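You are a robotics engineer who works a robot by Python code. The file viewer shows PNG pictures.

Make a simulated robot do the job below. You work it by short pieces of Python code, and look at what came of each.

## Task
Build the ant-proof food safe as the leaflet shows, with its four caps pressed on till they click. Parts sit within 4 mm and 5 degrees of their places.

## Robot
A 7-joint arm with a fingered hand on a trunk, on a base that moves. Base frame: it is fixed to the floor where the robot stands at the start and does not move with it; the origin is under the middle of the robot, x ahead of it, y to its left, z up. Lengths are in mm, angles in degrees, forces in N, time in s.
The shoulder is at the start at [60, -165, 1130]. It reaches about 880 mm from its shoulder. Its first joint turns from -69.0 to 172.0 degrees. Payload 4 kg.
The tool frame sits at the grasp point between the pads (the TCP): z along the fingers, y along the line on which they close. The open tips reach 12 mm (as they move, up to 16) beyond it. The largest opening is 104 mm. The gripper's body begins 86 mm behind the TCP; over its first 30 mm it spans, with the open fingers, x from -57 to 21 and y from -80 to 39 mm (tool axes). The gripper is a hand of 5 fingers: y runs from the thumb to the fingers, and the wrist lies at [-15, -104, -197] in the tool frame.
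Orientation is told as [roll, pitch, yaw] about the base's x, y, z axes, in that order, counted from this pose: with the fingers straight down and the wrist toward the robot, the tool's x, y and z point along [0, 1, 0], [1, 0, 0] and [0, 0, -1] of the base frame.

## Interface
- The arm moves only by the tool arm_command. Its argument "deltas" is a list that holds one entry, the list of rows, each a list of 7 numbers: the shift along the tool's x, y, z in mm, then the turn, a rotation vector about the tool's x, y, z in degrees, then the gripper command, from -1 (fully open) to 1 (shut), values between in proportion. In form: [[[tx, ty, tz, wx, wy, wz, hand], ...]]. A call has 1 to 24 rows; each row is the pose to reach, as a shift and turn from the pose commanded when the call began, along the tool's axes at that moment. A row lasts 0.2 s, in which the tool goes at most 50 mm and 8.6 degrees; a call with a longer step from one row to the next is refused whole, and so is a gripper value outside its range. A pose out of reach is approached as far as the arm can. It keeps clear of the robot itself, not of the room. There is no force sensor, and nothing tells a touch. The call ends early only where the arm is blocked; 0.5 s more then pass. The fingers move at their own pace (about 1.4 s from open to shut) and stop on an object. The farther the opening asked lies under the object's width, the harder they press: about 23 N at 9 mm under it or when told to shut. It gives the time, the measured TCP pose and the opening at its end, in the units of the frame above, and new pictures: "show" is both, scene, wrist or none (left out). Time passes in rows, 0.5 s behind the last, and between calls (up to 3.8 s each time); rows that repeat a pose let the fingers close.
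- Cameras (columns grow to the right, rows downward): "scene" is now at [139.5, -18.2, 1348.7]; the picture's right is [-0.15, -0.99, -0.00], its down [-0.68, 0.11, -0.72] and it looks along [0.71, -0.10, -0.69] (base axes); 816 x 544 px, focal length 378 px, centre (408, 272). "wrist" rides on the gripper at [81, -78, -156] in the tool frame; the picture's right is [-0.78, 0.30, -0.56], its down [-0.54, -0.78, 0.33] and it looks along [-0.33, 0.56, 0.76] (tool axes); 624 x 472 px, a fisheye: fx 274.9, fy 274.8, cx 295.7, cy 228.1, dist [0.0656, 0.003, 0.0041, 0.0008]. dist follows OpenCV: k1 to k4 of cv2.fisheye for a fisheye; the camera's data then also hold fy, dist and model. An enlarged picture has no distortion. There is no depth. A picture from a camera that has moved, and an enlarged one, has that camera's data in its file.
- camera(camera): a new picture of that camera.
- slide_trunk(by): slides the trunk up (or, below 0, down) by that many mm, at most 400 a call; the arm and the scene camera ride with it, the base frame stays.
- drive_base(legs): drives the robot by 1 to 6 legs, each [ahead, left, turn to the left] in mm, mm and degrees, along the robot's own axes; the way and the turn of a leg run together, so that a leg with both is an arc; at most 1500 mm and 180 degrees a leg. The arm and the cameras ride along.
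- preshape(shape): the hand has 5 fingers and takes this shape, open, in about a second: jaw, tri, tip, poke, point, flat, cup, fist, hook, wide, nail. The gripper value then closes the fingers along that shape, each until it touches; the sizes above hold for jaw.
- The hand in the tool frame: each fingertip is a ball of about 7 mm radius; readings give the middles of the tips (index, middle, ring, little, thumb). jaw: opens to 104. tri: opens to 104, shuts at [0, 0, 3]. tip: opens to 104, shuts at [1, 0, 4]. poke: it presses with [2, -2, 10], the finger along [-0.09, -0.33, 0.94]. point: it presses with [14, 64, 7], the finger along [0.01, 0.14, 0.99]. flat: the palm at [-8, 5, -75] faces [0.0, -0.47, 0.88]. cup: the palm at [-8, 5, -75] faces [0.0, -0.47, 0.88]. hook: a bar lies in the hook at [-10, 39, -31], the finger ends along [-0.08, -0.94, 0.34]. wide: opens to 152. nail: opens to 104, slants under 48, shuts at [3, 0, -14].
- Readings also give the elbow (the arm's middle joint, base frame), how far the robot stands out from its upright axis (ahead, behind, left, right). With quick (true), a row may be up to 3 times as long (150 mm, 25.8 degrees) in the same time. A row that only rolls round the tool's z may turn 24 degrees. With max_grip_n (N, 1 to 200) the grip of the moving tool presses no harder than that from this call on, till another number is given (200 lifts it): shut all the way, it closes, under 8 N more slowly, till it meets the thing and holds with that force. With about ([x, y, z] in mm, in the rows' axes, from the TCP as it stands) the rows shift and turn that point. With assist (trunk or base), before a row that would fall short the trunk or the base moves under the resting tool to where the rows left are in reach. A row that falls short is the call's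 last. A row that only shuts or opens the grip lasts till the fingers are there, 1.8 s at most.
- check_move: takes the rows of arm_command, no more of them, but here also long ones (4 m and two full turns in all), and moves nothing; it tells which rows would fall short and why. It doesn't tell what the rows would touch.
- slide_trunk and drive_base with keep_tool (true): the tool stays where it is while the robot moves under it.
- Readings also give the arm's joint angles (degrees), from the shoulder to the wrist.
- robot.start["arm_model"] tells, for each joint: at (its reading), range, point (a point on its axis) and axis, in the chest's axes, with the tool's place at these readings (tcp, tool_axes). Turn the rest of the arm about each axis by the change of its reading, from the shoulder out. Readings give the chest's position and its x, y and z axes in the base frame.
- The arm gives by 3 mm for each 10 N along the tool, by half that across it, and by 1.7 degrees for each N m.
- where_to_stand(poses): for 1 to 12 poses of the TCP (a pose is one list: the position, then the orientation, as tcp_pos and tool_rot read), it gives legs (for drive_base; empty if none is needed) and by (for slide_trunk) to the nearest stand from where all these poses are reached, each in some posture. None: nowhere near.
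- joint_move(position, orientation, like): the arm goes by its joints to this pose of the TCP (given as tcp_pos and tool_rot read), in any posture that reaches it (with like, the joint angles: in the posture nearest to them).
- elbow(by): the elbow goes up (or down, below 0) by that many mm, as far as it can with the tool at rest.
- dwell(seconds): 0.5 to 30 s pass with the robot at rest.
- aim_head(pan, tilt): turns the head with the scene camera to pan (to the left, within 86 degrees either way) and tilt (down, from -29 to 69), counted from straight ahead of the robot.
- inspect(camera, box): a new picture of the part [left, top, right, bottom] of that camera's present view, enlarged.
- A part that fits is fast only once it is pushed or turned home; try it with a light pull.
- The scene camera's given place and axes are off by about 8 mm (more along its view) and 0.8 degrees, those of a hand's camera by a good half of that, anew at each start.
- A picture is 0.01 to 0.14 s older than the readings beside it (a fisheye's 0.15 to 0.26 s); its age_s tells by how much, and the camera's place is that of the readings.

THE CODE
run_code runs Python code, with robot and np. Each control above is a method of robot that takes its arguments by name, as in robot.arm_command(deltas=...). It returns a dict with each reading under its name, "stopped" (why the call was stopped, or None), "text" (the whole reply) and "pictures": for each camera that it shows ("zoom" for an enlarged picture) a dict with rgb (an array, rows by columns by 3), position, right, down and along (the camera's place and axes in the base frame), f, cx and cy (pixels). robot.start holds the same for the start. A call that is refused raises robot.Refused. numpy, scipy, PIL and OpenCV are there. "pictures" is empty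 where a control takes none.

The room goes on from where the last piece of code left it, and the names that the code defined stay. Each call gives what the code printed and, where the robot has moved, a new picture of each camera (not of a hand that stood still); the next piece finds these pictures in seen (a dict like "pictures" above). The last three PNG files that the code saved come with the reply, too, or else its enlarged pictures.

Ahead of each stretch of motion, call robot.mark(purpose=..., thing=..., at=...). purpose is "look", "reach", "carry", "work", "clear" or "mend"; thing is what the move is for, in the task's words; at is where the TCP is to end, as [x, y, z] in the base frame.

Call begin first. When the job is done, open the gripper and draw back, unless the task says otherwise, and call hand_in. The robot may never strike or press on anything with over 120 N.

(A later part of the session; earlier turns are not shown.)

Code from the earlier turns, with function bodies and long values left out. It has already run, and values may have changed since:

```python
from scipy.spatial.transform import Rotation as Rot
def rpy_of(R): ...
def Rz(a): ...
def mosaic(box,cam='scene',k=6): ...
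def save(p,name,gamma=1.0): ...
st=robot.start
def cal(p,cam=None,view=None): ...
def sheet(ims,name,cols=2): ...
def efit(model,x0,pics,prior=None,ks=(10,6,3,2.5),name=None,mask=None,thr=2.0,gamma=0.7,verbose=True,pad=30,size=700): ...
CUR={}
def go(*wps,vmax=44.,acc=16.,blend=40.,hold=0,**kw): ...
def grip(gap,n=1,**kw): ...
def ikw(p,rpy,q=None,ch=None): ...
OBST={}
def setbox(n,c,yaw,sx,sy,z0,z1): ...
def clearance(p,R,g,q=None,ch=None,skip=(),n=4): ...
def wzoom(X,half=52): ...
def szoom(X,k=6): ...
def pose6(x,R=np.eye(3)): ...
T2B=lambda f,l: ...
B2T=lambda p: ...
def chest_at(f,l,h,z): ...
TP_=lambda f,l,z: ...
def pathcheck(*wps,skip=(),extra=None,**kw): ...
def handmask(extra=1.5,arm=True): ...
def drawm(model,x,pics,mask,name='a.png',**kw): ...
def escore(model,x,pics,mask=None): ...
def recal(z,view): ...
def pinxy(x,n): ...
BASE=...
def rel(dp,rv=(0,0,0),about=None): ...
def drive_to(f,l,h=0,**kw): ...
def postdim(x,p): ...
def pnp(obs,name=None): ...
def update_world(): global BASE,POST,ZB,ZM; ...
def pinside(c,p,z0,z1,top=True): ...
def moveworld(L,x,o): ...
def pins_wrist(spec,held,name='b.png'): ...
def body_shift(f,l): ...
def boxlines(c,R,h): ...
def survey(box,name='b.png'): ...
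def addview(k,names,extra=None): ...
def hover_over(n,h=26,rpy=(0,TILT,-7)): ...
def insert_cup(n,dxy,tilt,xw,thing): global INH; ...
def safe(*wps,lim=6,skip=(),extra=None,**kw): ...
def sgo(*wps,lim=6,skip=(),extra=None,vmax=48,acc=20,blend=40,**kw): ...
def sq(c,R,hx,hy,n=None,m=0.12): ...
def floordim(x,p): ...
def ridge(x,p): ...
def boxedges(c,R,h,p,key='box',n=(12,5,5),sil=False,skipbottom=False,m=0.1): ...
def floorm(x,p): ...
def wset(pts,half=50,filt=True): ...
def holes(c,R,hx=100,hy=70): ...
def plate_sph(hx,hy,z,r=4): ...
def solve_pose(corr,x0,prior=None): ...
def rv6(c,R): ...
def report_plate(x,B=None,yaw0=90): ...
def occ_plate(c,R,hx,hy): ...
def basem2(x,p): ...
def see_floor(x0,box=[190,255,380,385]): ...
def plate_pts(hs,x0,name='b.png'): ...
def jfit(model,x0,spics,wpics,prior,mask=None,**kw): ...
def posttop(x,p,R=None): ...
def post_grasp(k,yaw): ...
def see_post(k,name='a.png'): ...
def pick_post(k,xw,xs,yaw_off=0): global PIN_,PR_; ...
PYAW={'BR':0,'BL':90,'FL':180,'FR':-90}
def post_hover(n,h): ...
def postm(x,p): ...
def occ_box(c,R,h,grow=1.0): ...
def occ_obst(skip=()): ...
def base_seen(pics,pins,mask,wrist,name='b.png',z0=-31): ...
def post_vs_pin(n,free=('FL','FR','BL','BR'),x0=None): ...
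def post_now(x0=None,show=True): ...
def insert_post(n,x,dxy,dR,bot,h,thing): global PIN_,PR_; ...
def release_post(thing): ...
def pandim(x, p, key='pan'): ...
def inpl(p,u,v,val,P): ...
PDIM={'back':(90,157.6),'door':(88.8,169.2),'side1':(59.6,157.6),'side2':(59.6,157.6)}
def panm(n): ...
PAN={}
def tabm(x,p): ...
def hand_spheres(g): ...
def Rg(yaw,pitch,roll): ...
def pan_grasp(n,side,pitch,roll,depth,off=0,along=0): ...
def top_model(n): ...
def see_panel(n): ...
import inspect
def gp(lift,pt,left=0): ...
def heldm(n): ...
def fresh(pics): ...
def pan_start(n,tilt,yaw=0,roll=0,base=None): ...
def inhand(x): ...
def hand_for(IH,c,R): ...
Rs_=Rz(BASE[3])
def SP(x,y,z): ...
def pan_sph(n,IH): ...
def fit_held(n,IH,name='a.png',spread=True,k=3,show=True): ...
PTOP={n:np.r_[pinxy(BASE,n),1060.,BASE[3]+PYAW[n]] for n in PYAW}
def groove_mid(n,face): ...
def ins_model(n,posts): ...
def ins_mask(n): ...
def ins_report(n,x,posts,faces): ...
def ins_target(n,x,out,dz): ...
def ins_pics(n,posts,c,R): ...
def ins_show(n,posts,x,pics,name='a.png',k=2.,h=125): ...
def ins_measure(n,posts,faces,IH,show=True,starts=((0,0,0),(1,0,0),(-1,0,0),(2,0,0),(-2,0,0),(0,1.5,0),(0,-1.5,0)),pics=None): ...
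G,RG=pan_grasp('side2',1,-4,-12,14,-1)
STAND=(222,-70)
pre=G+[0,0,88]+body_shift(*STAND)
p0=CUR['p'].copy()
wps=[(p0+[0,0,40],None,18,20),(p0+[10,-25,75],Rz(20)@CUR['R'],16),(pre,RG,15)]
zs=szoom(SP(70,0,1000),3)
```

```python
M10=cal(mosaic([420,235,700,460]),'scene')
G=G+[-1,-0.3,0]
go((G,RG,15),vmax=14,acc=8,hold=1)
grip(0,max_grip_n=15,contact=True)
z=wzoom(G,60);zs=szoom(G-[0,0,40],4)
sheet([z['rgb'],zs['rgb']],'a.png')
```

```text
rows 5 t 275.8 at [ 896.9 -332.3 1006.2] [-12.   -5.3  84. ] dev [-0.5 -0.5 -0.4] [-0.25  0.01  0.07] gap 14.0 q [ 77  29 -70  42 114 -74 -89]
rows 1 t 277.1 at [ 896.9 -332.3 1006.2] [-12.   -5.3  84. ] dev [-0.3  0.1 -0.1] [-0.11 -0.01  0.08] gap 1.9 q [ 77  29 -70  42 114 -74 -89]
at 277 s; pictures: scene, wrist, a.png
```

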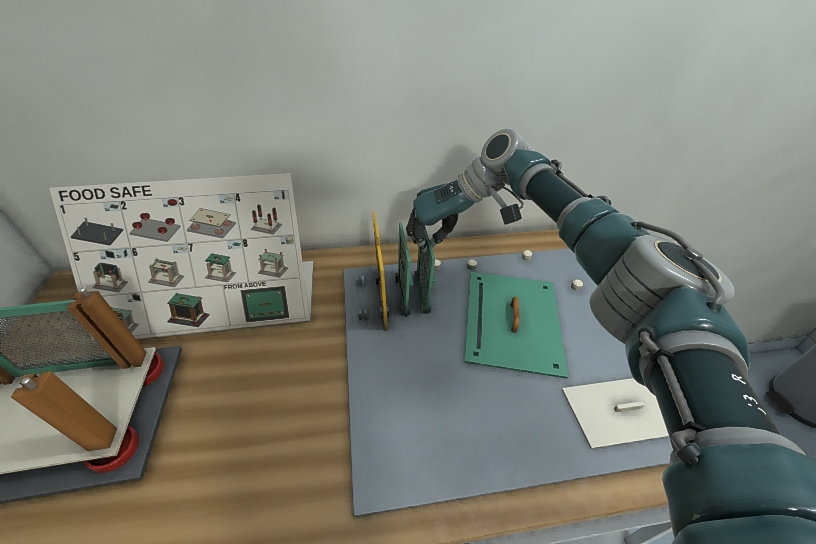

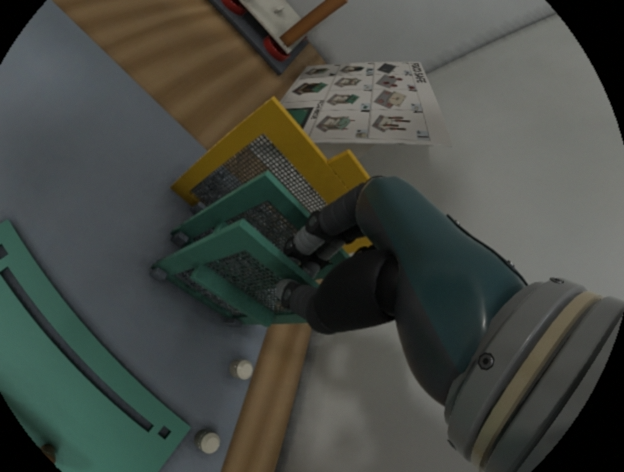

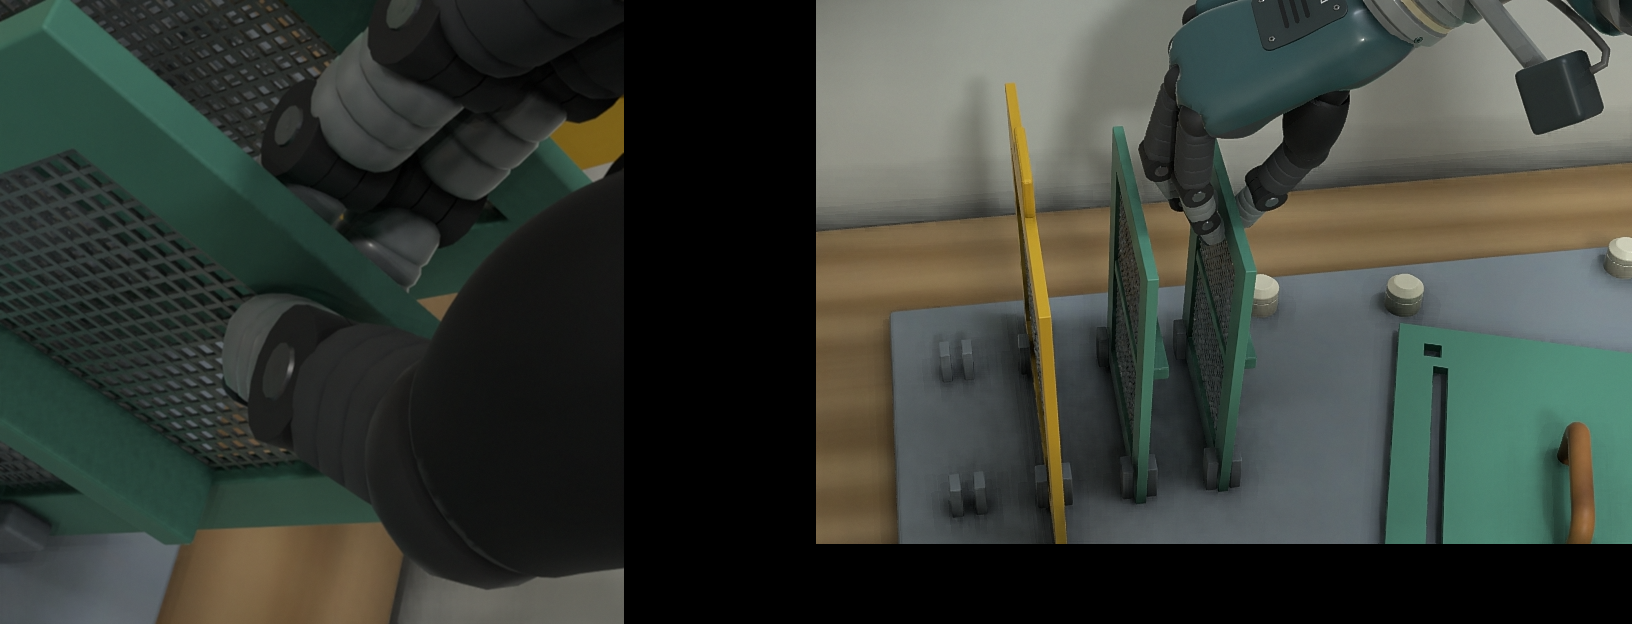

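```python
IH=inhand(PAN['side2']+[-0.5,-0.3,0,0,0,0]);print(IH[0])
pH,RH=hand_for(IH,SP(0,100,1096+157.6),Rs_);print(B2T(pH),rpy_of(RH))
for f,l,z in[(222,220,1262),(222,260,1262),(222,300,1262),(188,260,1262),(188,300,1262),(150,300,1262),(188,300,1340)]:
    ch=chest_at(f,l,0,z);o,C=ch
    r=[ikw(p,RH,ch=ch,q=[100,10,-80,70,100,-80,-40]) for p in(pH,pH-[0,0,196])]
    print(f,l,z,[(a[0].round(),round(a[1],1),B2T(o+C@a[3]).round(),round((o+C@a[3])[2])) for a in r])
```

```text
[ -3.589   2.2   -10.382]
[729.554 518.536] [-12.038  -3.785  85.359]
222 220 1262 [(array([103.,  -5., -77.,  67., 100., -63., -21.]), np.float64(0.0), array([609., 108.]), 1344), (array([ 80.,  -3., -82.,  75.,  80., -53., -19.]), np.float64(0.0), array([616.,  94.]), 1209)]
222 260 1262 [(array([102.,   2., -76.,  75.,  99., -65., -20.]), np.float64(0.0), array([614., 109.]), 1336), (array([ 79.,   4., -80.,  83.,  79., -55., -19.]), np.float64(0.0), array([616.,  95.]), 1200)]
222 300 1262 [(array([100.,   8., -74.,  81.,  99., -66., -20.]), np.float64(0.0), array([615., 112.]), 1327), (array([ 77.,  10., -78.,  89.,  78., -57., -20.]), np.float64(0.0), array([612.,  98.]), 1191)]
188 260 1262 [(array([101.,  -1., -75.,  66., 101., -66., -27.]), np.float64(0.0), array([580., 123.]), 1332), (array([ 79.,   2., -79.,  74.,  83., -55., -27.]), np.float64(0.0), array([583., 107.]), 1202)]
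188 300 1262 [(array([ 99.,   6., -73.,  73., 100., -67., -27.]), np.float64(0.0), array([582., 126.]), 1324), (array([ 77.,   8., -77.,  80.,  82., -57., -28.]), np.float64(0.0), array([580., 110.]), 1193)]
150 300 1262 [(array([ 99.,   2., -73.,  62., 102., -69., -35.]), np.float64(0.0), array([545., 146.]), 1323), (array([ 78.,   5., -76.,  70.,  87., -57., -36.]), np.float64(0.0), array([544., 128.]), 1197)]
188 300 1340 [(array([ 91.,   7., -75.,  78.,  93., -63., -26.]), np.float64(0.0), array([587., 114.]), 1352), (array([ 68.,   7., -77.,  78.,  76., -53., -32.]), np.float64(0.0), array([565., 114.]), 1219)]
at 277 s; pictures: none, as the robot has not moved
```

```python
OBST.pop('side2',None)
STAND=(220,260);pre=pH+body_shift(*STAND);print(B2T(pre),pre)
p0=CUR['p'].copy();up=pose6(PAN['side2'])[1][:,2]
wps=[(p0+up*28,None,0,10),(p0+up*80+np.r_[T2B(-40,-6),0],None,0,40),(np.r_[T2B(770,-150),1200],RH,0),(pre,RH,0)]
pathcheck(*wps,extra=pan_sph('side2',IH),vmax=40,acc=10,blend=40)
```

```text
[734.683 187.897] [ 751.947   98.181 1242.577]
[(-3.8, 'side1', 'held', 8), (23.8, 'door', 'held', 10), (46.4, 'tab', 'h[-9, 46, -34]', 0), (117.2, 'SpostBR', 'held', 21)]
22 rows: every row is in reach
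fingertips at the last pose, as now bent (base frame): [[743.0, 106.0, 1237.0], [760.0, 104.0, 1242.0], [762.0, 86.0, 1306.0], [771.0, 84.0, 1314.0], [750.0, 90.0, 1240.0]]
at 277 s; pictures: scene, wrist
```

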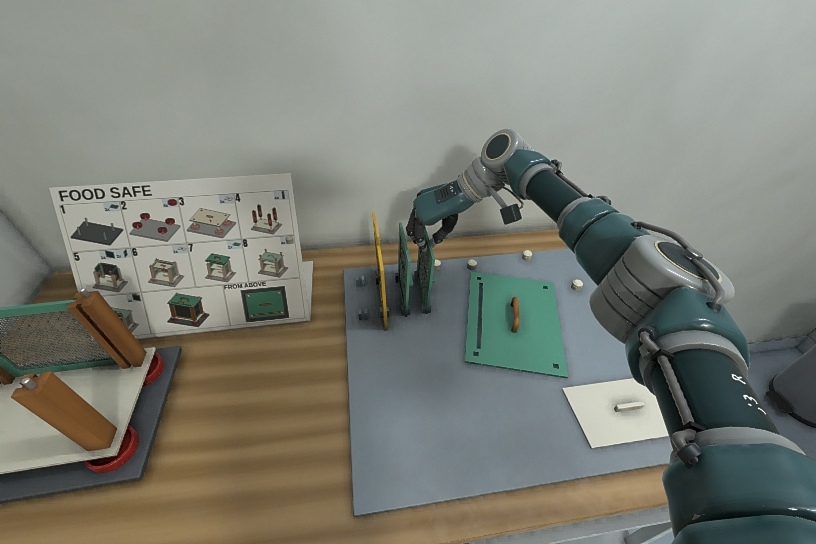

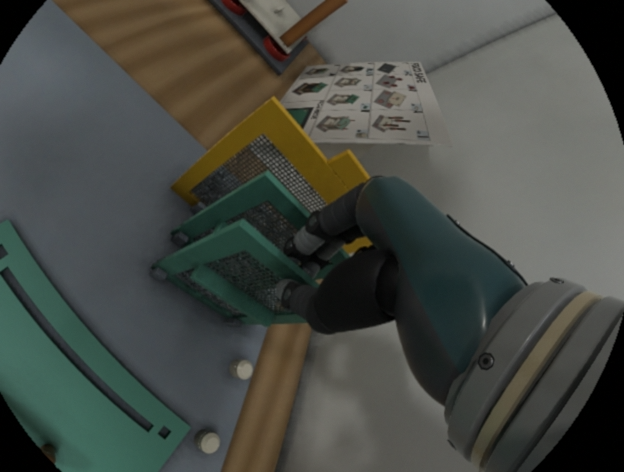

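```python
wps=[(p0+up*28,None,0,10),(p0+up*80+np.r_[T2B(-25,-6),0],None,0,40),(np.r_[T2B(800,-225),1215],RH,0),(pre,RH,0)]
robot.mark(purpose='carry',thing='side panel',at=pH.round(0).tolist())
sgo(*wps,extra=pan_sph('side2',IH),vmax=42,acc=10,blend=50,lim=0,hold=2)
xb=fit_held('side2',IH)
```

```text
closest (7.1, 'side1', 'h[-9, 33, -7]', 0) | 23 rows every row is in reach
rows 25 t 283.1 at [ 751.    98.3 1242.1] [-12.2  -3.7  85.7] dev [-1.   0.1 -0.5] [-0.05 -0.2   0.37] gap 0.8 q [104   1 -78  74 102 -63 -21]
[np.float64(2.43), np.float64(2.34), np.float64(2.3), np.float64(2.28), np.float64(2.25), np.float64(2.17), np.float64(2.11)]
fit [ 751.71   99.87 1254.9    -2.27    1.05   -3.03] sd [0.21 0.23 0.32 0.08 0.08 0.11] n [102, 44, 46, 38, 19] med 0.76 in 0.71
in hand [ -3.3   2.5 -12.3] change [ 0.3  0.3 -1.9] [-2.28  1.15  2.13]
at 283 s; pictures: scene, wrist, a.png
```

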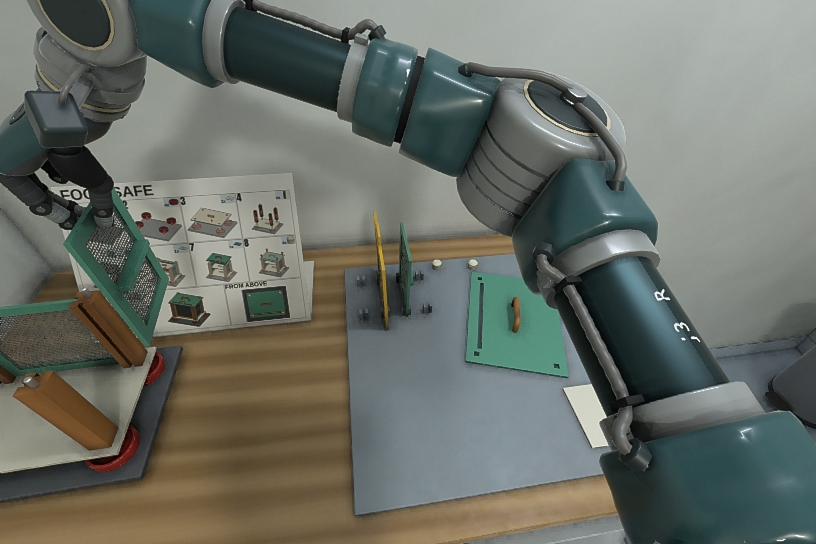

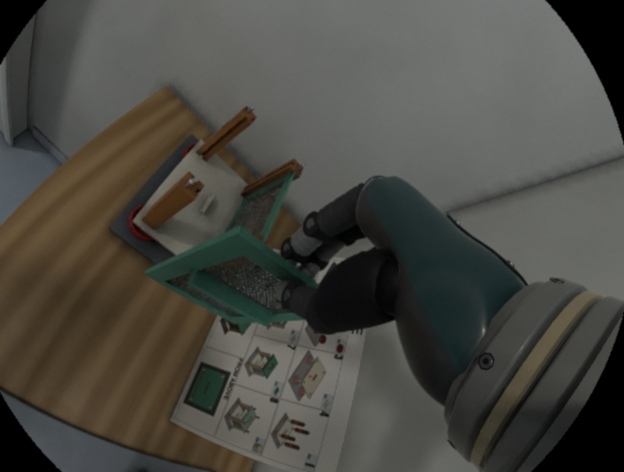

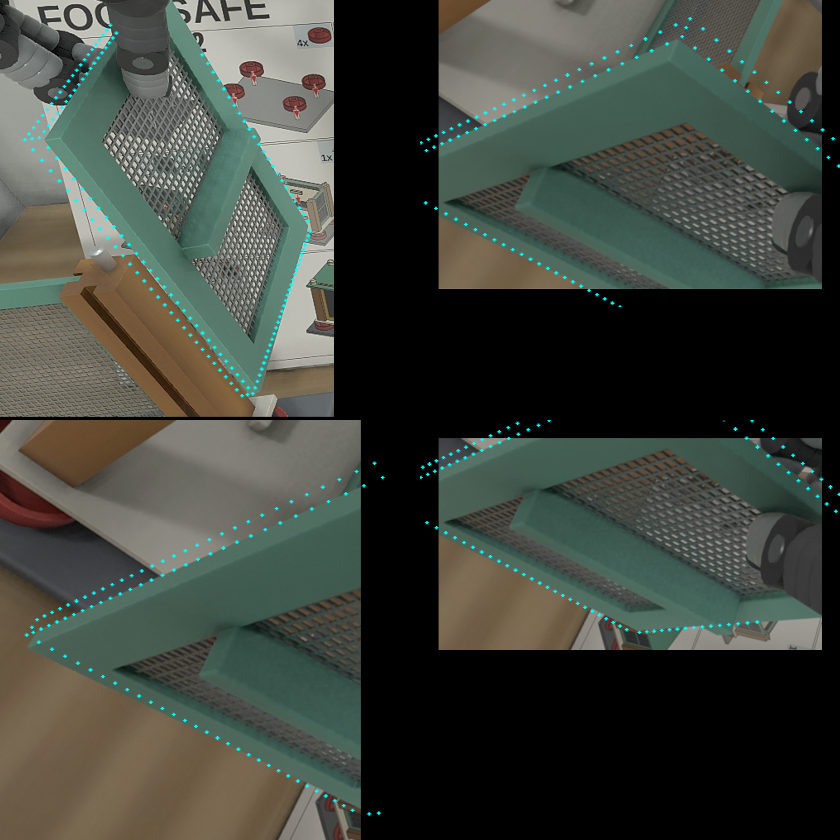

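```python
def fit_held(n,IH,name='a.png',starts=None,k=3,show=True):
    hl,H_=PDIM[n];c=CUR['p']+CUR['R']@IH[0];R=CUR['R']@IH[1];hm=handmask(1)
    zs=szoom(c-R[:,2]*H_/2,k)
    zw=wset([c+R[:,0]*a*hl*0.8-R[:,2]*z for a,z in((-1,30),(-1,140),(1,140),(1,30))],64);pics=[zs]+zw;res=[]
    for tl,yw,rl,dy in starts or [(t,y,0,d) for t in(-3,0,3) for y in(-3,0,3) for d in(-2,2)]:
        x0=pan_start(n,tl,yw,rl,base=(c,R));x0[:3]+=R[:,1]*dy
        fresh(pics);x=efit(heldm(n),x0,pics,prior=[3]*6,ks=(20,10,5,2.5),mask=hm,verbose=False);res.append((escore(heldm(n),x,pics,hm),x))
    res.sort(key=lambda r:-r[0]);print([round(float(r[0]),2) for r in res]);fresh(pics)
    x=efit(heldm(n),res[0][1],pics,prior=[3]*6,ks=(4,2.5),mask=hm)
    if show:drawm(heldm(n),x,pics[:4],hm,name=name,size=420)
    J=inhand(x);print('in hand',J[0].round(1),'change',(J[0]-IH[0]).round(1),Rot.from_matrix(IH[1].T@J[1]).as_rotvec(degrees=True).round(2))
    return x
xb=fit_held('side2',IH)
```

```text
[3.25, 2.69, 2.58, 2.46, 2.4, 2.36, 2.33, 2.31, 2.28, 2.23, 2.16, 2.11, 2.11, 2.03, 2.0, 1.96, 1.88, 1.72]
fit [ 751.63   96.54 1254.59   -1.18    0.44   -0.96] sd [0.16 0.16 0.26 0.04 0.06 0.06] n [153, 80, 89, 70, 27] med 0.49 in 0.87
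in hand [ -3.4  -0.8 -12.1] change [ 0.2 -3.  -1.8] [-1.16  0.59  4.2 ]
at 283 s; pictures: a.png
```

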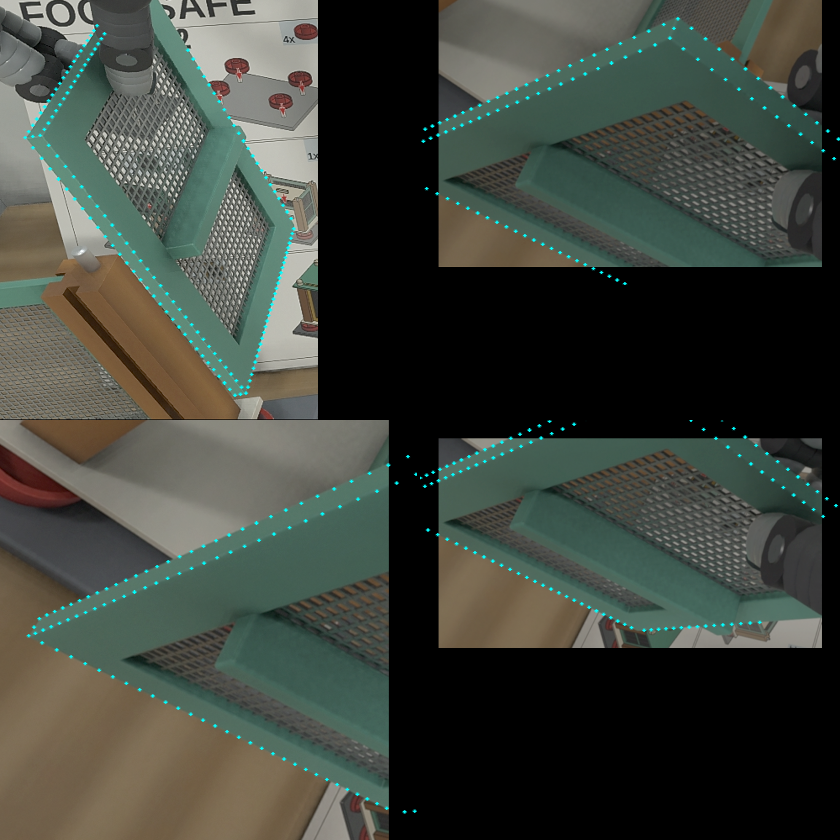

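```python
IH=inhand(xb)
drive_to(*STAND)
p,R=hand_for(IH,SP(0,100,1060+16+157.6),Rs_);print((p-CUR['p']).round(1))
pathcheck((p,R,0),extra=pan_sph('side2',IH),vmax=12,acc=6)
```

```text
t 285.9 base [219.7 254.7] -0.3 tcp [ 787.5  422.9 1241.3] [730.9 514.5] [-12.09  -3.78  85.41] gap 0.4 None
[  0.2   7.5 -20.2]
[(7.4, 'SpinBL', 'held', 3), (7.4, 'SpinFL', 'held', 3), (12.1, 'SpostBL', 'held', 3), (12.1, 'SpostFL', 'held', 3)]
4 rows: every row is in reach
fingertips at the last pose, as now bent (base frame): [[780.0, 437.0, 1216.0], [797.0, 436.0, 1220.0], [796.0, 419.0, 1291.0], [806.0, 416.0, 1297.0], [786.0, 422.0, 1218.0]]
at 286 s; pictures: scene, wrist
```

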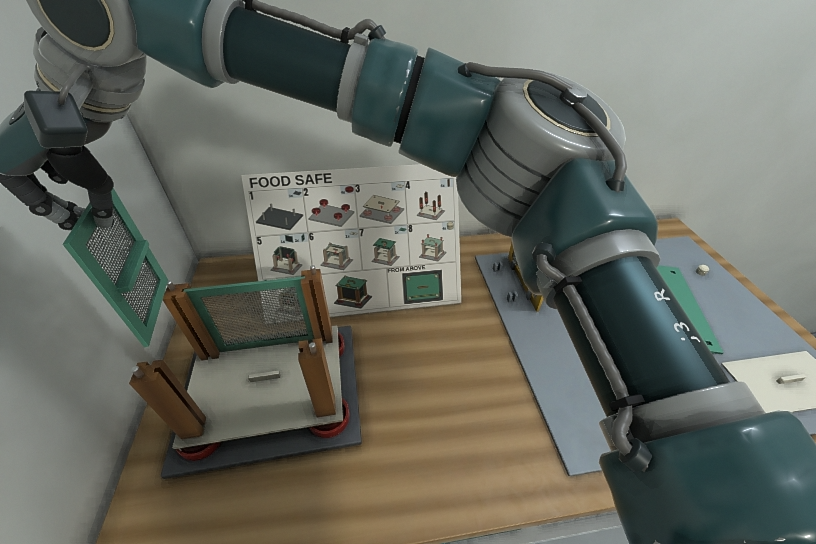

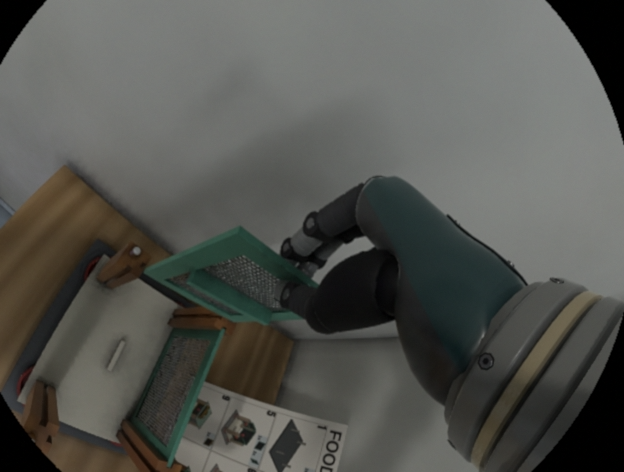

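```python
p,R=hand_for(IH,SP(0,100,1060+7+157.6),Rs_)
go((p+[0,0,12],R,0),(p,R,0),vmax=12,acc=6,blend=6,hold=4)
for q in('BL','FL'):PTOP[q]=np.r_[pinxy(BASE,q),1060.,BASE[3]+PYAW[q]]
xj,out=ins_measure('side2',['FL','BL'],[(1,0),(-1,0)],IH)
```

```text
rows 9 t 287.8 at [ 787.6  430.4 1212.1] [-12.6  -5.   81.2] dev [-0.3  0.   0. ] [ 0.1  -0.04  0.02] gap 0.2 q [102   2 -81  79  96 -58 -13]
[2.91, 2.91, 2.91, 2.91, 2.82, 2.33, 2.22]
fit [ 788.55  429.36 1223.9     0.44    0.26   -5.3   719.44  435.51 1060.12  174.04  858.34  421.82 1060.47   84.23   -0.81   -0.7    -0.09] sd [0.26 0.19 0.25 0.05 0.05 0.05 0.18 0.13 0.23 0.25 0.26 0.12 0.23 0.27 0.18 0.12 0.27] n [276, 119, 108, 111, 83, 122] med 0.26 in 0.98
in hand [ -3.7   0.1 -11.3] change [-0.3  1.   0.9] [0.37 0.3  0.19]
FL post dev [0.99 0.49 0.12] yaw -0.5 | groove - corner (safe axes) [ 0.98 -1.56 -6.47]
BL post dev [0.57 0.19 0.47] yaw -0.3 | groove - corner (safe axes) [ 1.36 -2.16 -5.54]
panel tilt (safe axes) [0.43 0.28 0.21] wrist shift [-0.81 -0.7  -0.09]
at 288 s; pictures: scene, wrist, a.png
```

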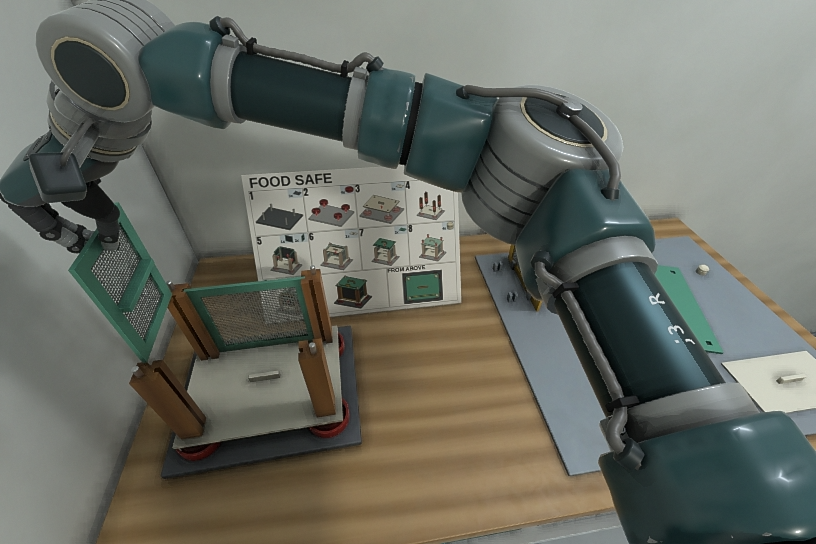

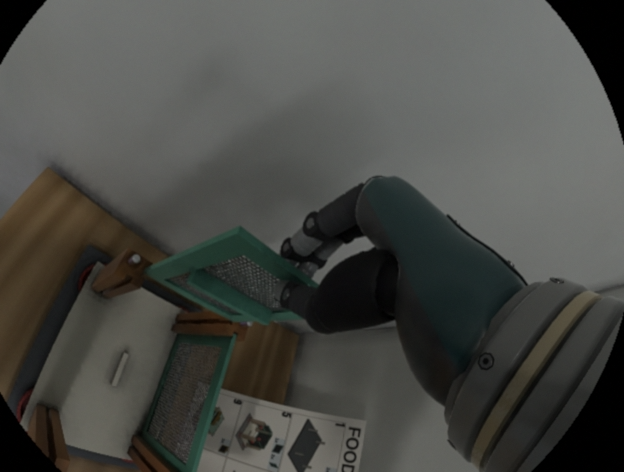

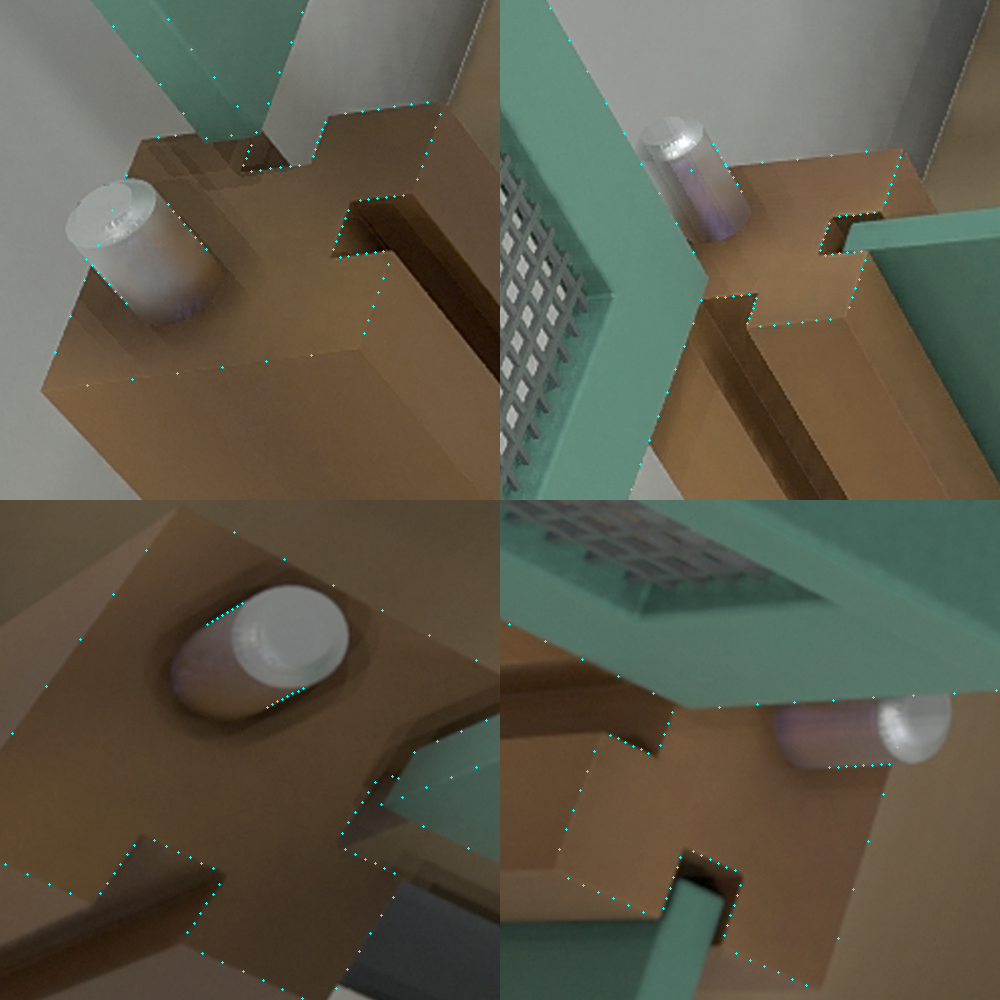

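```python
def ins_shift(out,dz):
    """translation and yaw only: corners dz over the groove mouths"""
    (b1,g1),(b2,g2)=out;a=lambda v:np.degrees(np.arctan2(v[1],v[0]))
    dy=(a(g1-g2)-a(b1-b2)+180)%360-180;m=(b1+b2)/2
    return rel((g1+g2)/2+[0,0,dz]-m,(0,0,dy),about=m)
IH=inhand(xj)
for i,q in enumerate(['FL','BL']):PTOP[q]=xj[6+4*i:10+4*i].copy();PTOP[q][2]=1060
p,R=ins_shift(out,3);print(p-CUR['p'])
robot.mark(purpose='carry',thing='side panel',at=(p-[0,0,163]).round(0).tolist())
go((p,R,0),(p-[0,0,12],R,0),vmax=2.2,acc=3,blend=0.5,hold=2,contact=True)
xj,out=ins_measure('side2',['FL','BL'],[(1,0),(-1,0)],IH)
```

```text
[ 0.987 -1.962 -3.008]
rows 10 t 289.9 at [ 788.6  428.5 1197.1] [-12.6  -5.   80.9] dev [ 1.8 -0.2 -0.1] [ 0.03  0.01 -0.13] gap 0.7 q [101   2 -82  79  95 -56 -12]
[2.87, 2.87, 2.87, 2.87, 2.53, 2.52, 2.3]
fit [ 791.26  428.43 1208.78   -0.21    0.74   -6.94  719.3   436.05 1060.48  174.3   858.95  421.   1060.04   83.84   -1.91   -0.8    -0.39] sd [0.27 0.19 0.27 0.05 0.06 0.05 0.19 0.13 0.23 0.22 0.27 0.12 0.24 0.29 0.18 0.12 0.27] n [272, 125, 105, 117, 78, 123] med 0.29 in 0.95
in hand [ -5.1   1.4 -10.7] change [-1.5  1.3  0.6] [-0.67  0.45 -1.35]
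FL post dev [0.81 1.01 0.48] yaw -0.2 | groove - corner (safe axes) [-0.76 -0.2   8.52]
BL post dev [ 1.26 -0.56  0.04] yaw -0.6 | groove - corner (safe axes) [0.54 1.35 9.6 ]
panel tilt (safe axes) [-0.24  0.73 -1.43] wrist shift [-1.91 -0.8  -0.39]
at 290 s; pictures: scene, wrist, a.png
```

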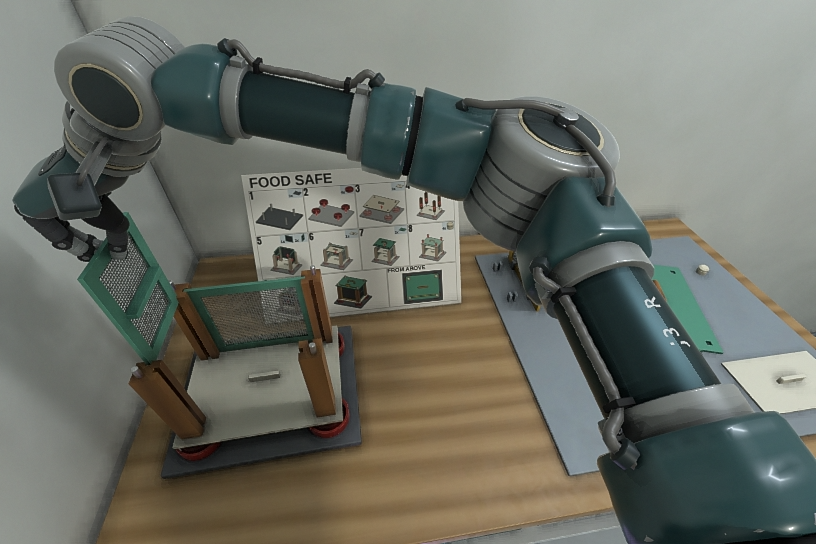

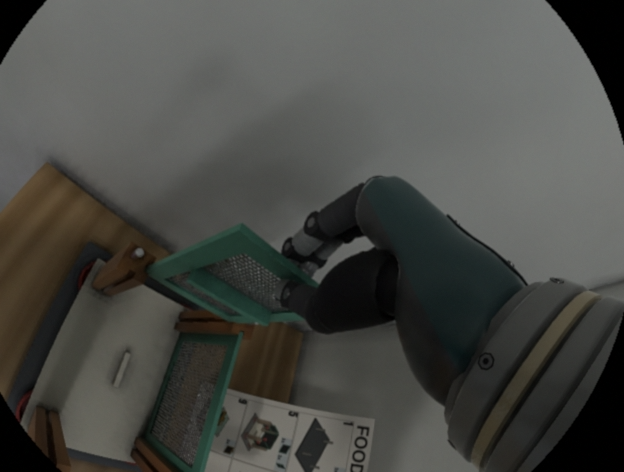

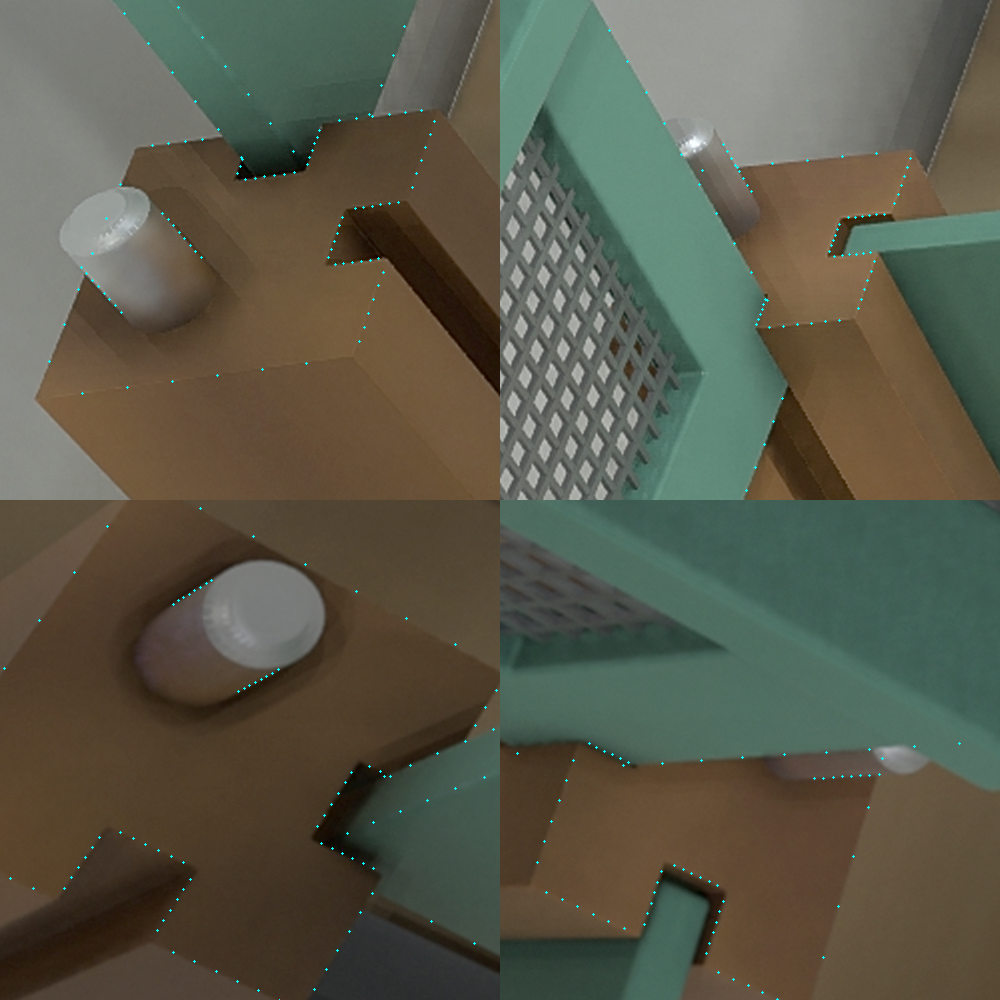

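```python
IH=inhand(xj)
p1,R1=hand_for(IH,SP(0.7,100.2,1030+157.6),Rs_);p2,_=hand_for(IH,SP(0.4,100.1,899.3+157.6),Rs_)
wps=[(p1,R1,0,10),(p2+[0,0,8],R1,0,20),(p2,R1,0,4)]
print(p1-CUR['p'],clearance(p2,R1,18))
go(*wps,blend=4,acc=8,hold=2,contact=True)
zs=szoom(SP(0,100,990),3);zw=wzoom(SP(-45,100,1050),50);sheet([zs['rgb'],zw['rgb']],'a.png')
```

```text
[ -2.318   0.075 -21.218] [(33.3, 'SpostBL', 'h[-40, 17, -38]'), (35.0, 'SpostFL', 'h[9, 30, -20]'), (36.1, 'SpinBL', 'h[-40, 17, -38]'), (45.9, 'SpinFL', 'h[11, 31, -72]')]
rows 15 t 293.2 at [ 785.9  428.5 1045.2] [-13.3  -5.3  82.4] dev [0.2 0.1 2.4] [-0.1  -0.02  0.01] gap 0.8 q [ 89   4 -93  84  83 -43 -10]
at 293 s; pictures: scene, wrist, a.png
```

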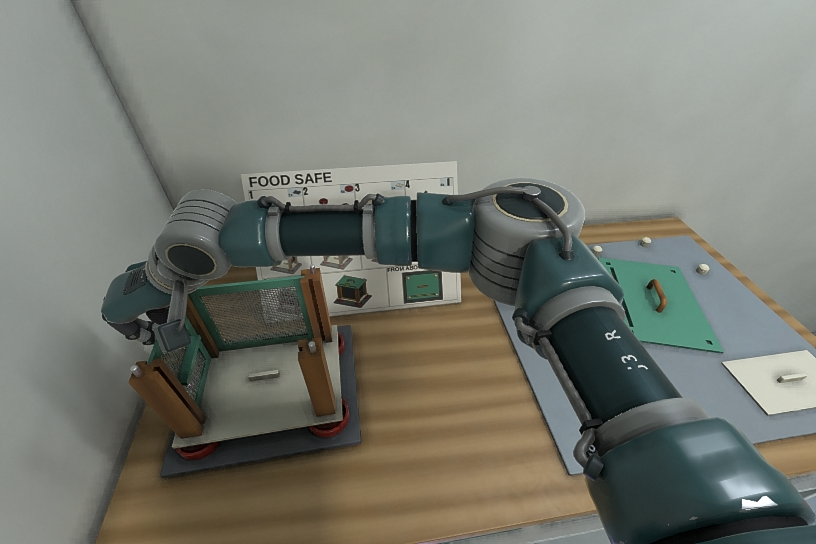

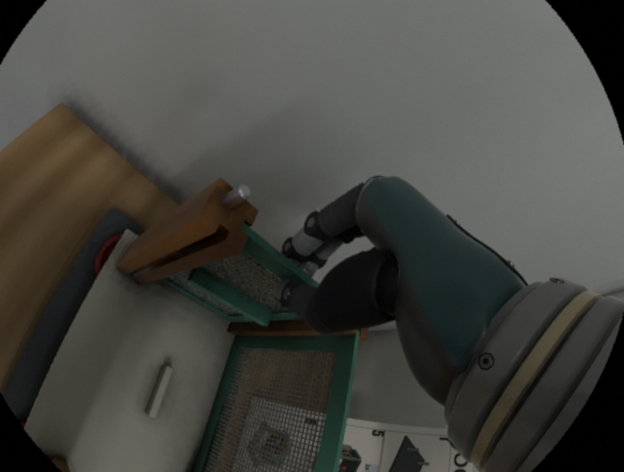

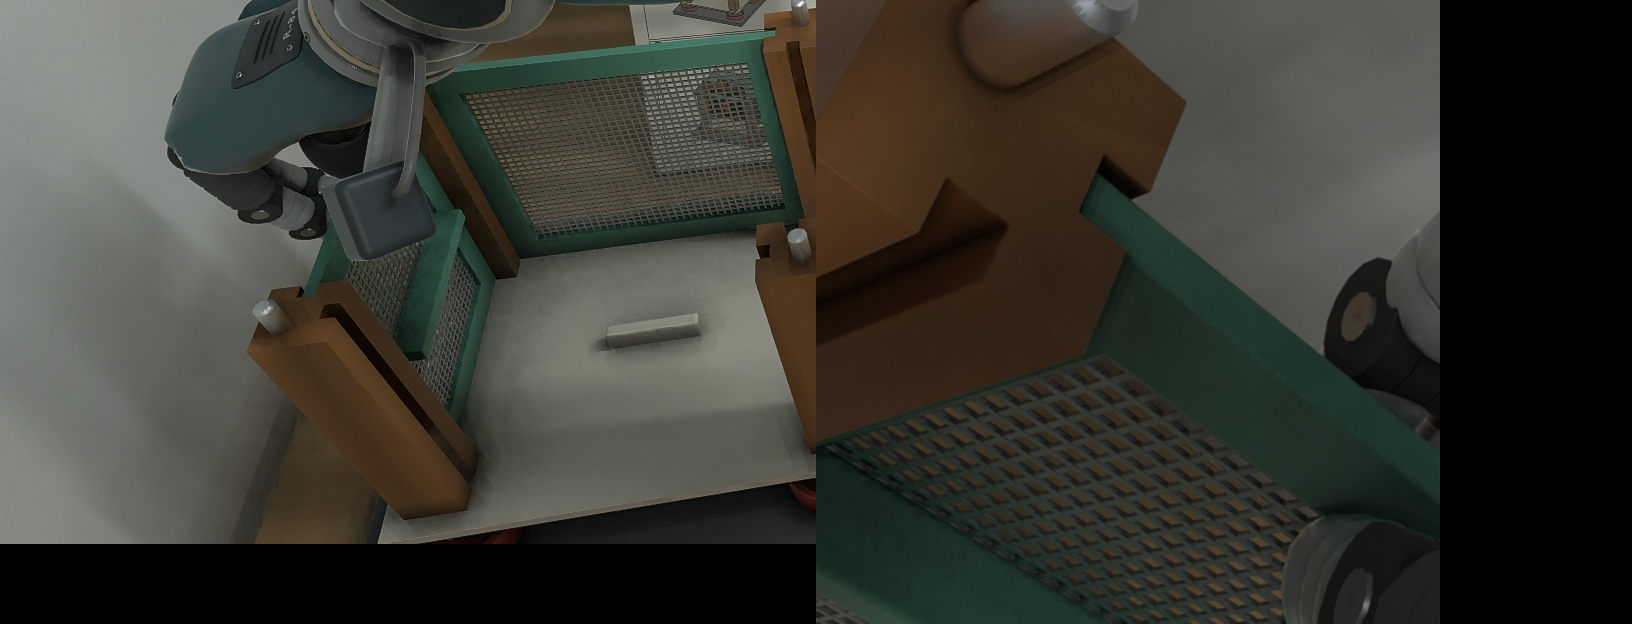

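```python
setbox('Sleft',SP(0,100,0),BASE[3],119,5.1,900,1058)
for pt in(-10,-7,-4,0):
    for off in(0,-2):
        G,RG=pan_grasp('side1',1,pt,-12,14,off);RG=Rz(-4)@RG
        print(pt,off,clearance(G,RG,14,skip=('side1',),n=2))
G,RG=pan_grasp('side1',1,-5,-12,14,-1);RG=Rz(-4)@RG
IH1=(RG.T@(PAN['side1'][:3]-G),RG.T@pose6(PAN['side1'])[1])
pH,RH=hand_for(IH1,SP(0,-100,1096+157.6),Rz(180)@Rs_);print(B2T(pH),rpy_of(RH))
for f,l,z in[(222,150,1262),(222,220,1262),(222,300,1262),(188,220,1262),(188,300,1262),(150,300,1262),(222,300,1340),(222,300,1200)]:
    ch=chest_at(f,l,0,z);o,C=ch
    r=[ikw(p,RH,ch=ch,q=[110,0,-90,70,40,-80,130]) for p in(pH,pH-[0,0,196])]
    print(f,l,z,[(a[0].round(),round(a[1],1),B2T(o+C@a[3]).round(),round((o+C@a[3])[2])) for a in r])
```

```text
-10 0 [(5.9, 'tab', 'h[-9, 45, -34]'), (11.1, 'door', 'h[-9, 37, -20]')]
-10 -2 [(7.9, 'tab', 'h[-9, 45, -34]'), (13.0, 'door', 'h[-9, 37, -20]')]
-7 0 [(3.6, 'tab', 'h[-9, 45, -34]'), (9.1, 'door', 'h[-9, 37, -20]')]
-7 -2 [(5.6, 'tab', 'h[-9, 45, -34]'), (11.1, 'door', 'h[-9, 37, -20]')]
-4 0 [(1.3, 'tab', 'h[-9, 45, -34]'), (7.4, 'door', 'h[-9, 37, -20]')]
-4 -2 [(3.3, 'tab', 'h[-9, 45, -34]'), (9.3, 'door', 'h[-9, 37, -20]')]
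0 0 [(-1.5, 'tab', 'h[-9, 45, -34]'), (5.3, 'door', 'h[-9, 37, -20]')]
0 -2 [(0.5, 'tab', 'h[-9, 45, -34]'), (7.3, 'door', 'h[-9, 37, -20]')]
[736.345 321.417] [-12.15   -4.898 -98.458]
222 150 1262 [(array([ 130.,  -19., -123.,   52.,  132., -111.,  140.]), np.float64(32.3), array([532., 116.]), 1456), (array([ 100.,  -19., -112.,   51.,  107., -111.,  152.]), np.float64(22.2), array([593., 118.]), 1312)]
222 220 1262 [(array([ 134.,  -19., -136.,   55.,  140., -111.,  132.]), np.float64(15.4), array([519., 184.]), 1473), (array([ 105.,  -19., -126.,   51.,  117., -111.,  146.]), np.float64(2.2), array([590., 186.]), 1332)]
222 300 1262 [(array([ 137.,  -15., -143.,   61.,  140., -111.,  127.]), np.float64(2.3), array([517., 238.]), 1488), (array([ 107.,   -6., -123.,   67.,  112., -109.,  149.]), np.float64(0.0), array([607., 190.]), 1351)]
188 220 1262 [(array([ 130.,  -19., -137.,   49.,  136., -111.,  129.]), np.float64(20.6), array([498., 184.]), 1456), (array([ 102.,  -19., -125.,   44.,  112., -111.,  141.]), np.float64(7.7), array([559., 186.]), 1318)]
188 300 1262 [(array([ 132.,  -15., -143.,   54.,  135., -111.,  124.]), np.float64(6.3), array([499., 237.]), 1470), (array([ 104.,   -8., -124.,   56.,  109., -111.,  142.]), np.float64(0.0), array([574., 204.]), 1332)]
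150 300 1262 [(array([ 128.,  -15., -143.,   46.,  131., -111.,  119.]), np.float64(11.0), array([477., 240.]), 1448), (array([ 101.,  -14., -130.,   40.,  109., -111.,  131.]), np.float64(0.1), array([532., 238.]), 1312)]
222 300 1340 [(array([ 125.,   -9., -132.,   65.,  128., -111.,  139.]), np.float64(0.0), array([563., 210.]), 1518), (array([  96.,   -6., -121.,   64.,  103., -107.,  152.]), np.float64(0.0), array([617., 190.]), 1365)]
222 300 1200 [(array([ 144.,  -13., -143.,   61.,  140., -111.,  122.]), np.float64(10.3), array([489., 230.]), 1455), (array([ 115.,   -6., -125.,   67.,  119., -111.,  145.]), np.float64(0.0), array([590., 193.]), 1334)]
at 293 s; pictures: none, as the robot has not moved
```

```python
for pt in(-2,0,2,4,6):
    for off in(0,-2):
        G,RG=pan_grasp('side1',-1,pt,6,14,off);RG=Rz(-3)@RG
        print(pt,off,clearance(G,RG,14,skip=('side1',),n=2))
for roll in(0,6,12):
    G,RG=pan_grasp('side1',-1,2,roll,14,-1.5);RG=Rz(-3)@RG
    for f,l,z in[(222,-30,1262),(222,30,1262),(222,90,1262)]:
        ch=chest_at(f,l,0,z);o,C=ch
        r=[ikw(p,RG,ch=ch,q=[90,10,-100,50,80,-90,140]) for p in(G,G+[0,0,90])]
        print(roll,f,l,z,[(a[0].round(),round(a[1],1),round((o+C@a[3])[2])) for a in r])
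    IH1=(RG.T@(PAN['side1'][:3]-G),RG.T@pose6(PAN['side1'])[1])
    pH,RH=hand_for(IH1,SP(0,-100,1096+157.6),Rz(180)@Rs_);print(B2T(pH),rpy_of(RH))
    for f,l,z in[(222,30,1262),(222,90,1262),(222,150,1262)]:
        ch=chest_at(f,l,0,z);o,C=ch
        r=[ikw(p,RH,ch=ch,q=[100,10,-80,70,100,-80,-40]) for p in(pH,pH-[0,0,196])]
        print('  place',f,l,z,[(a[0].round(),round(a[1],1),round((o+C@a[3])[2])) for a in r])
```

```text
-2 0 [(2.6, 'tab', 'h[0, -34, -53]'), (8.8, 'door', 'h[0, -31, -30]')]
-2 -2 [(4.3, 'tab', 'h[0, -34, -53]'), (10.7, 'door', 'h[0, -31, -30]')]
0 0 [(4.9, 'tab', 'h[0, -34, -53]'), (10.3, 'door', 'h[0, -31, -30]')]
0 -2 [(6.6, 'tab', 'h[0, -34, -53]'), (12.2, 'door', 'h[0, -31, -30]')]
2 0 [(6.6, 'tab', 'h[0, -34, -41]'), (11.9, 'door', 'h[0, -31, -30]')]
2 -2 [(8.6, 'tab', 'h[0, -34, -41]'), (13.7, 'door', 'h[0, -31, -30]')]
4 0 [(8.2, 'tab', 'h[0, -34, -41]'), (13.0, 'door', 'h[0, -28, -19]')]
4 -2 [(10.2, 'tab', 'h[0, -34, -41]'), (15.0, 'door', 'h[0, -28, -19]')]
6 0 [(9.9, 'tab', 'h[0, -34, -41]'), (13.9, 'door', 'h[0, -28, -19]')]
6 -2 [(11.9, 'tab', 'h[0, -34, -41]'), (15.8, 'door', 'h[0, -28, -19]')]
0 222 -30 1262 [(array([ 86.,   3., -95.,  26.,  63., -99., 115.]), np.float64(0.0), 1240), (array([  96.,    4., -101.,   28.,   72., -104.,  112.]), np.float64(0.0), 1294)]
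0 222 30 1262 [(array([ 87.,  12., -97.,  33.,  65., -98., 114.]), np.float64(0.0), 1244), (array([  97.,   12., -104.,   34.,   73., -102.,  111.]), np.float64(0.0), 1300)]
0 222 90 1262 [(array([ 87.,  18., -95.,  34.,  62., -95., 109.]), np.float64(0.0), 1242), (array([  97.,   18., -102.,   35.,   70., -100.,  106.]), np.float64(0.0), 1298)]
[735.675 321.734] [ 0.079  2.006 81.494]
  place 222 30 1262 [(array([105., -11., -77.,  51., 109., -74., -24.]), np.float64(0.0), 1351), (array([ 83.,  -8., -82.,  62.,  92., -62., -22.]), np.float64(0.0), 1225)]
  place 222 90 1262 [(array([103.,  -1., -76.,  64., 108., -75., -21.]), np.float64(0.0), 1343), (array([ 81.,   3., -80.,  74.,  91., -64., -21.]), np.float64(0.0), 1214)]
  place 222 150 1262 [(array([101.,   9., -74.,  74., 109., -77., -21.]), np.float64(0.0), 1334), (array([ 80.,  12., -78.,  83.,  91., -65., -22.]), np.float64(0.0), 1206)]
6 222 -30 1262 [(array([  88.,   10., -100.,   42.,   66.,  -97.,  126.]), np.float64(0.0), 1250), (array([  99.,   10., -106.,   42.,   76., -101.,  124.]), np.float64(0.0), 1310)]
6 222 30 1262 [(array([ 88.,  17., -99.,  46.,  65., -95., 124.]), np.float64(0.0), 1251), (array([  99.,   17., -106.,   46.,   74.,  -99.,  121.]), np.float64(0.0), 1311)]
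6 222 90 1262 [(array([ 87.,  24., -97.,  47.,  62., -93., 119.]), np.float64(0.0), 1246), (array([  98.,   23., -104.,   47.,   70.,  -97.,  116.]), np.float64(0.0), 1306)]
[736.009 321.742] [ 6.083  1.995 81.703]
  place 222 30 1262 [(array([104., -14., -76.,  43., 113., -79., -26.]), np.float64(0.0), 1346), (array([ 83., -10., -80.,  55.,  98., -65., -26.]), np.float64(0.0), 1223)]
  place 222 90 1262 [(array([102.,  -3., -75.,  58., 112., -79., -23.]), np.float64(0.0), 1338), (array([ 81.,   1., -78.,  68.,  97., -67., -24.]), np.float64(0.0), 1212)]
  place 222 150 1262 [(array([100.,   7., -73.,  68., 113., -80., -22.]), np.float64(0.0), 1330), (array([ 79.,  11., -77.,  77.,  97., -68., -25.]), np.float64(0.0), 1204)]
12 222 -30 1262 [(array([  88.,   14., -100.,   52.,   63.,  -95.,  135.]), np.float64(0.0), 1250), (array([ 100.,   14., -107.,   53.,   74.,  -98.,  132.]), np.float64(0.0), 1316)]
12 222 30 1262 [(array([ 88.,  22., -98.,  55.,  60., -94., 131.]), np.float64(0.0), 1248), (array([ 100.,   22., -105.,   56.,   71.,  -97.,  129.]), np.float64(0.0), 1313)]
12 222 90 1262 [(array([ 86.,  28., -95.,  56.,  57., -92., 126.]), np.float64(0.0), 1242), (array([  99.,   28., -103.,   57.,   67.,  -95.,  124.]), np.float64(0.0), 1305)]
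[736.339 321.75 ] [12.086  1.962 81.909]
  place 222 30 1262 [(array([104., -18., -74.,  34., 116., -83., -29.]), np.float64(0.1), 1342), (array([ 82., -12., -79.,  48., 103., -69., -30.]), np.float64(0.0), 1222)]
  place 222 90 1262 [(array([101.,  -5., -73.,  51., 116., -83., -24.]), np.float64(0.0), 1333), (array([ 80.,  -1., -77.,  62., 102., -70., -27.]), np.float64(0.0), 1210)]
  place 222 150 1262 [(array([ 99.,   5., -73.,  62., 116., -84., -23.]), np.float64(0.0), 1325), (array([ 79.,   9., -76.,  71., 102., -72., -27.]), np.float64(0.0), 1201)]
at 293 s; pictures: none, as the robot has not moved
```

```python
G,RG=pan_grasp('side1',-1,0,6,14,-1.5);RG=Rz(-3)@RG
STAND=(221,92);pre=G+[0,0,92]+body_shift(*STAND);print(B2T(pre),pre)
p0=CUR['p'].copy()
wps=[(p0+[0,0,42],None,18,20),(p0+[0,-25,90],Rz(-14)@CUR['R'],16),(TP_(850,230,1150),Rg(-9,0,-3),15),(pre,RG,15)]
CUR['gap']=18
safe(*wps,skip=('Sleft',),blend=40,vmax=46,acc=18);CUR['gap']=0
robot.mark(purpose='clear',thing='side panel',at=(p0+[0,0,60]).round(0).tolist())
grip(18,contact=True)
robot.mark(purpose='reach',thing='side panel',at=G.round(0).tolist())
go(*wps,blend=40,vmax=46,acc=18)
zs=szoom(SP(0,60,1000),3);save(zs,'b.png')
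print(clearance(CUR['p'],CUR['R'],16,q=st['joint angles']))
```

```text
[930.414 -13.743] [ 922.009 -125.534 1098.412]
closest (37.7, 'SpostFL', 'h[9, 26, -7]', 0) | 28 rows would fall short: row 23, 24 (row 23: joint 4 at its end (1 is at the shoulder); short by 6.0 mm and 176.0 degrees; another posture of the arm reaches the last pose; with assist the robot looks for a 
Traceback (most recent call last):
  File "code137", line 7, in <module>
    safe(*wps,skip=('Sleft',),blend=40,vmax=46,acc=18);CUR['gap']=0
    ~~~~^^^^^^^^^^^^^^^^^^^^^^^^^^^^^^^^^^^^^^^^^^^^^^
  File "code73", line 20, in safe
    assert b[0]>lim and 'every row' in r,'not safe'
           ^^^^^^^^^^^^^^^^^^^^^^^^^^^^^
AssertionError: not safe
at 293 s; pictures: scene, wrist
```

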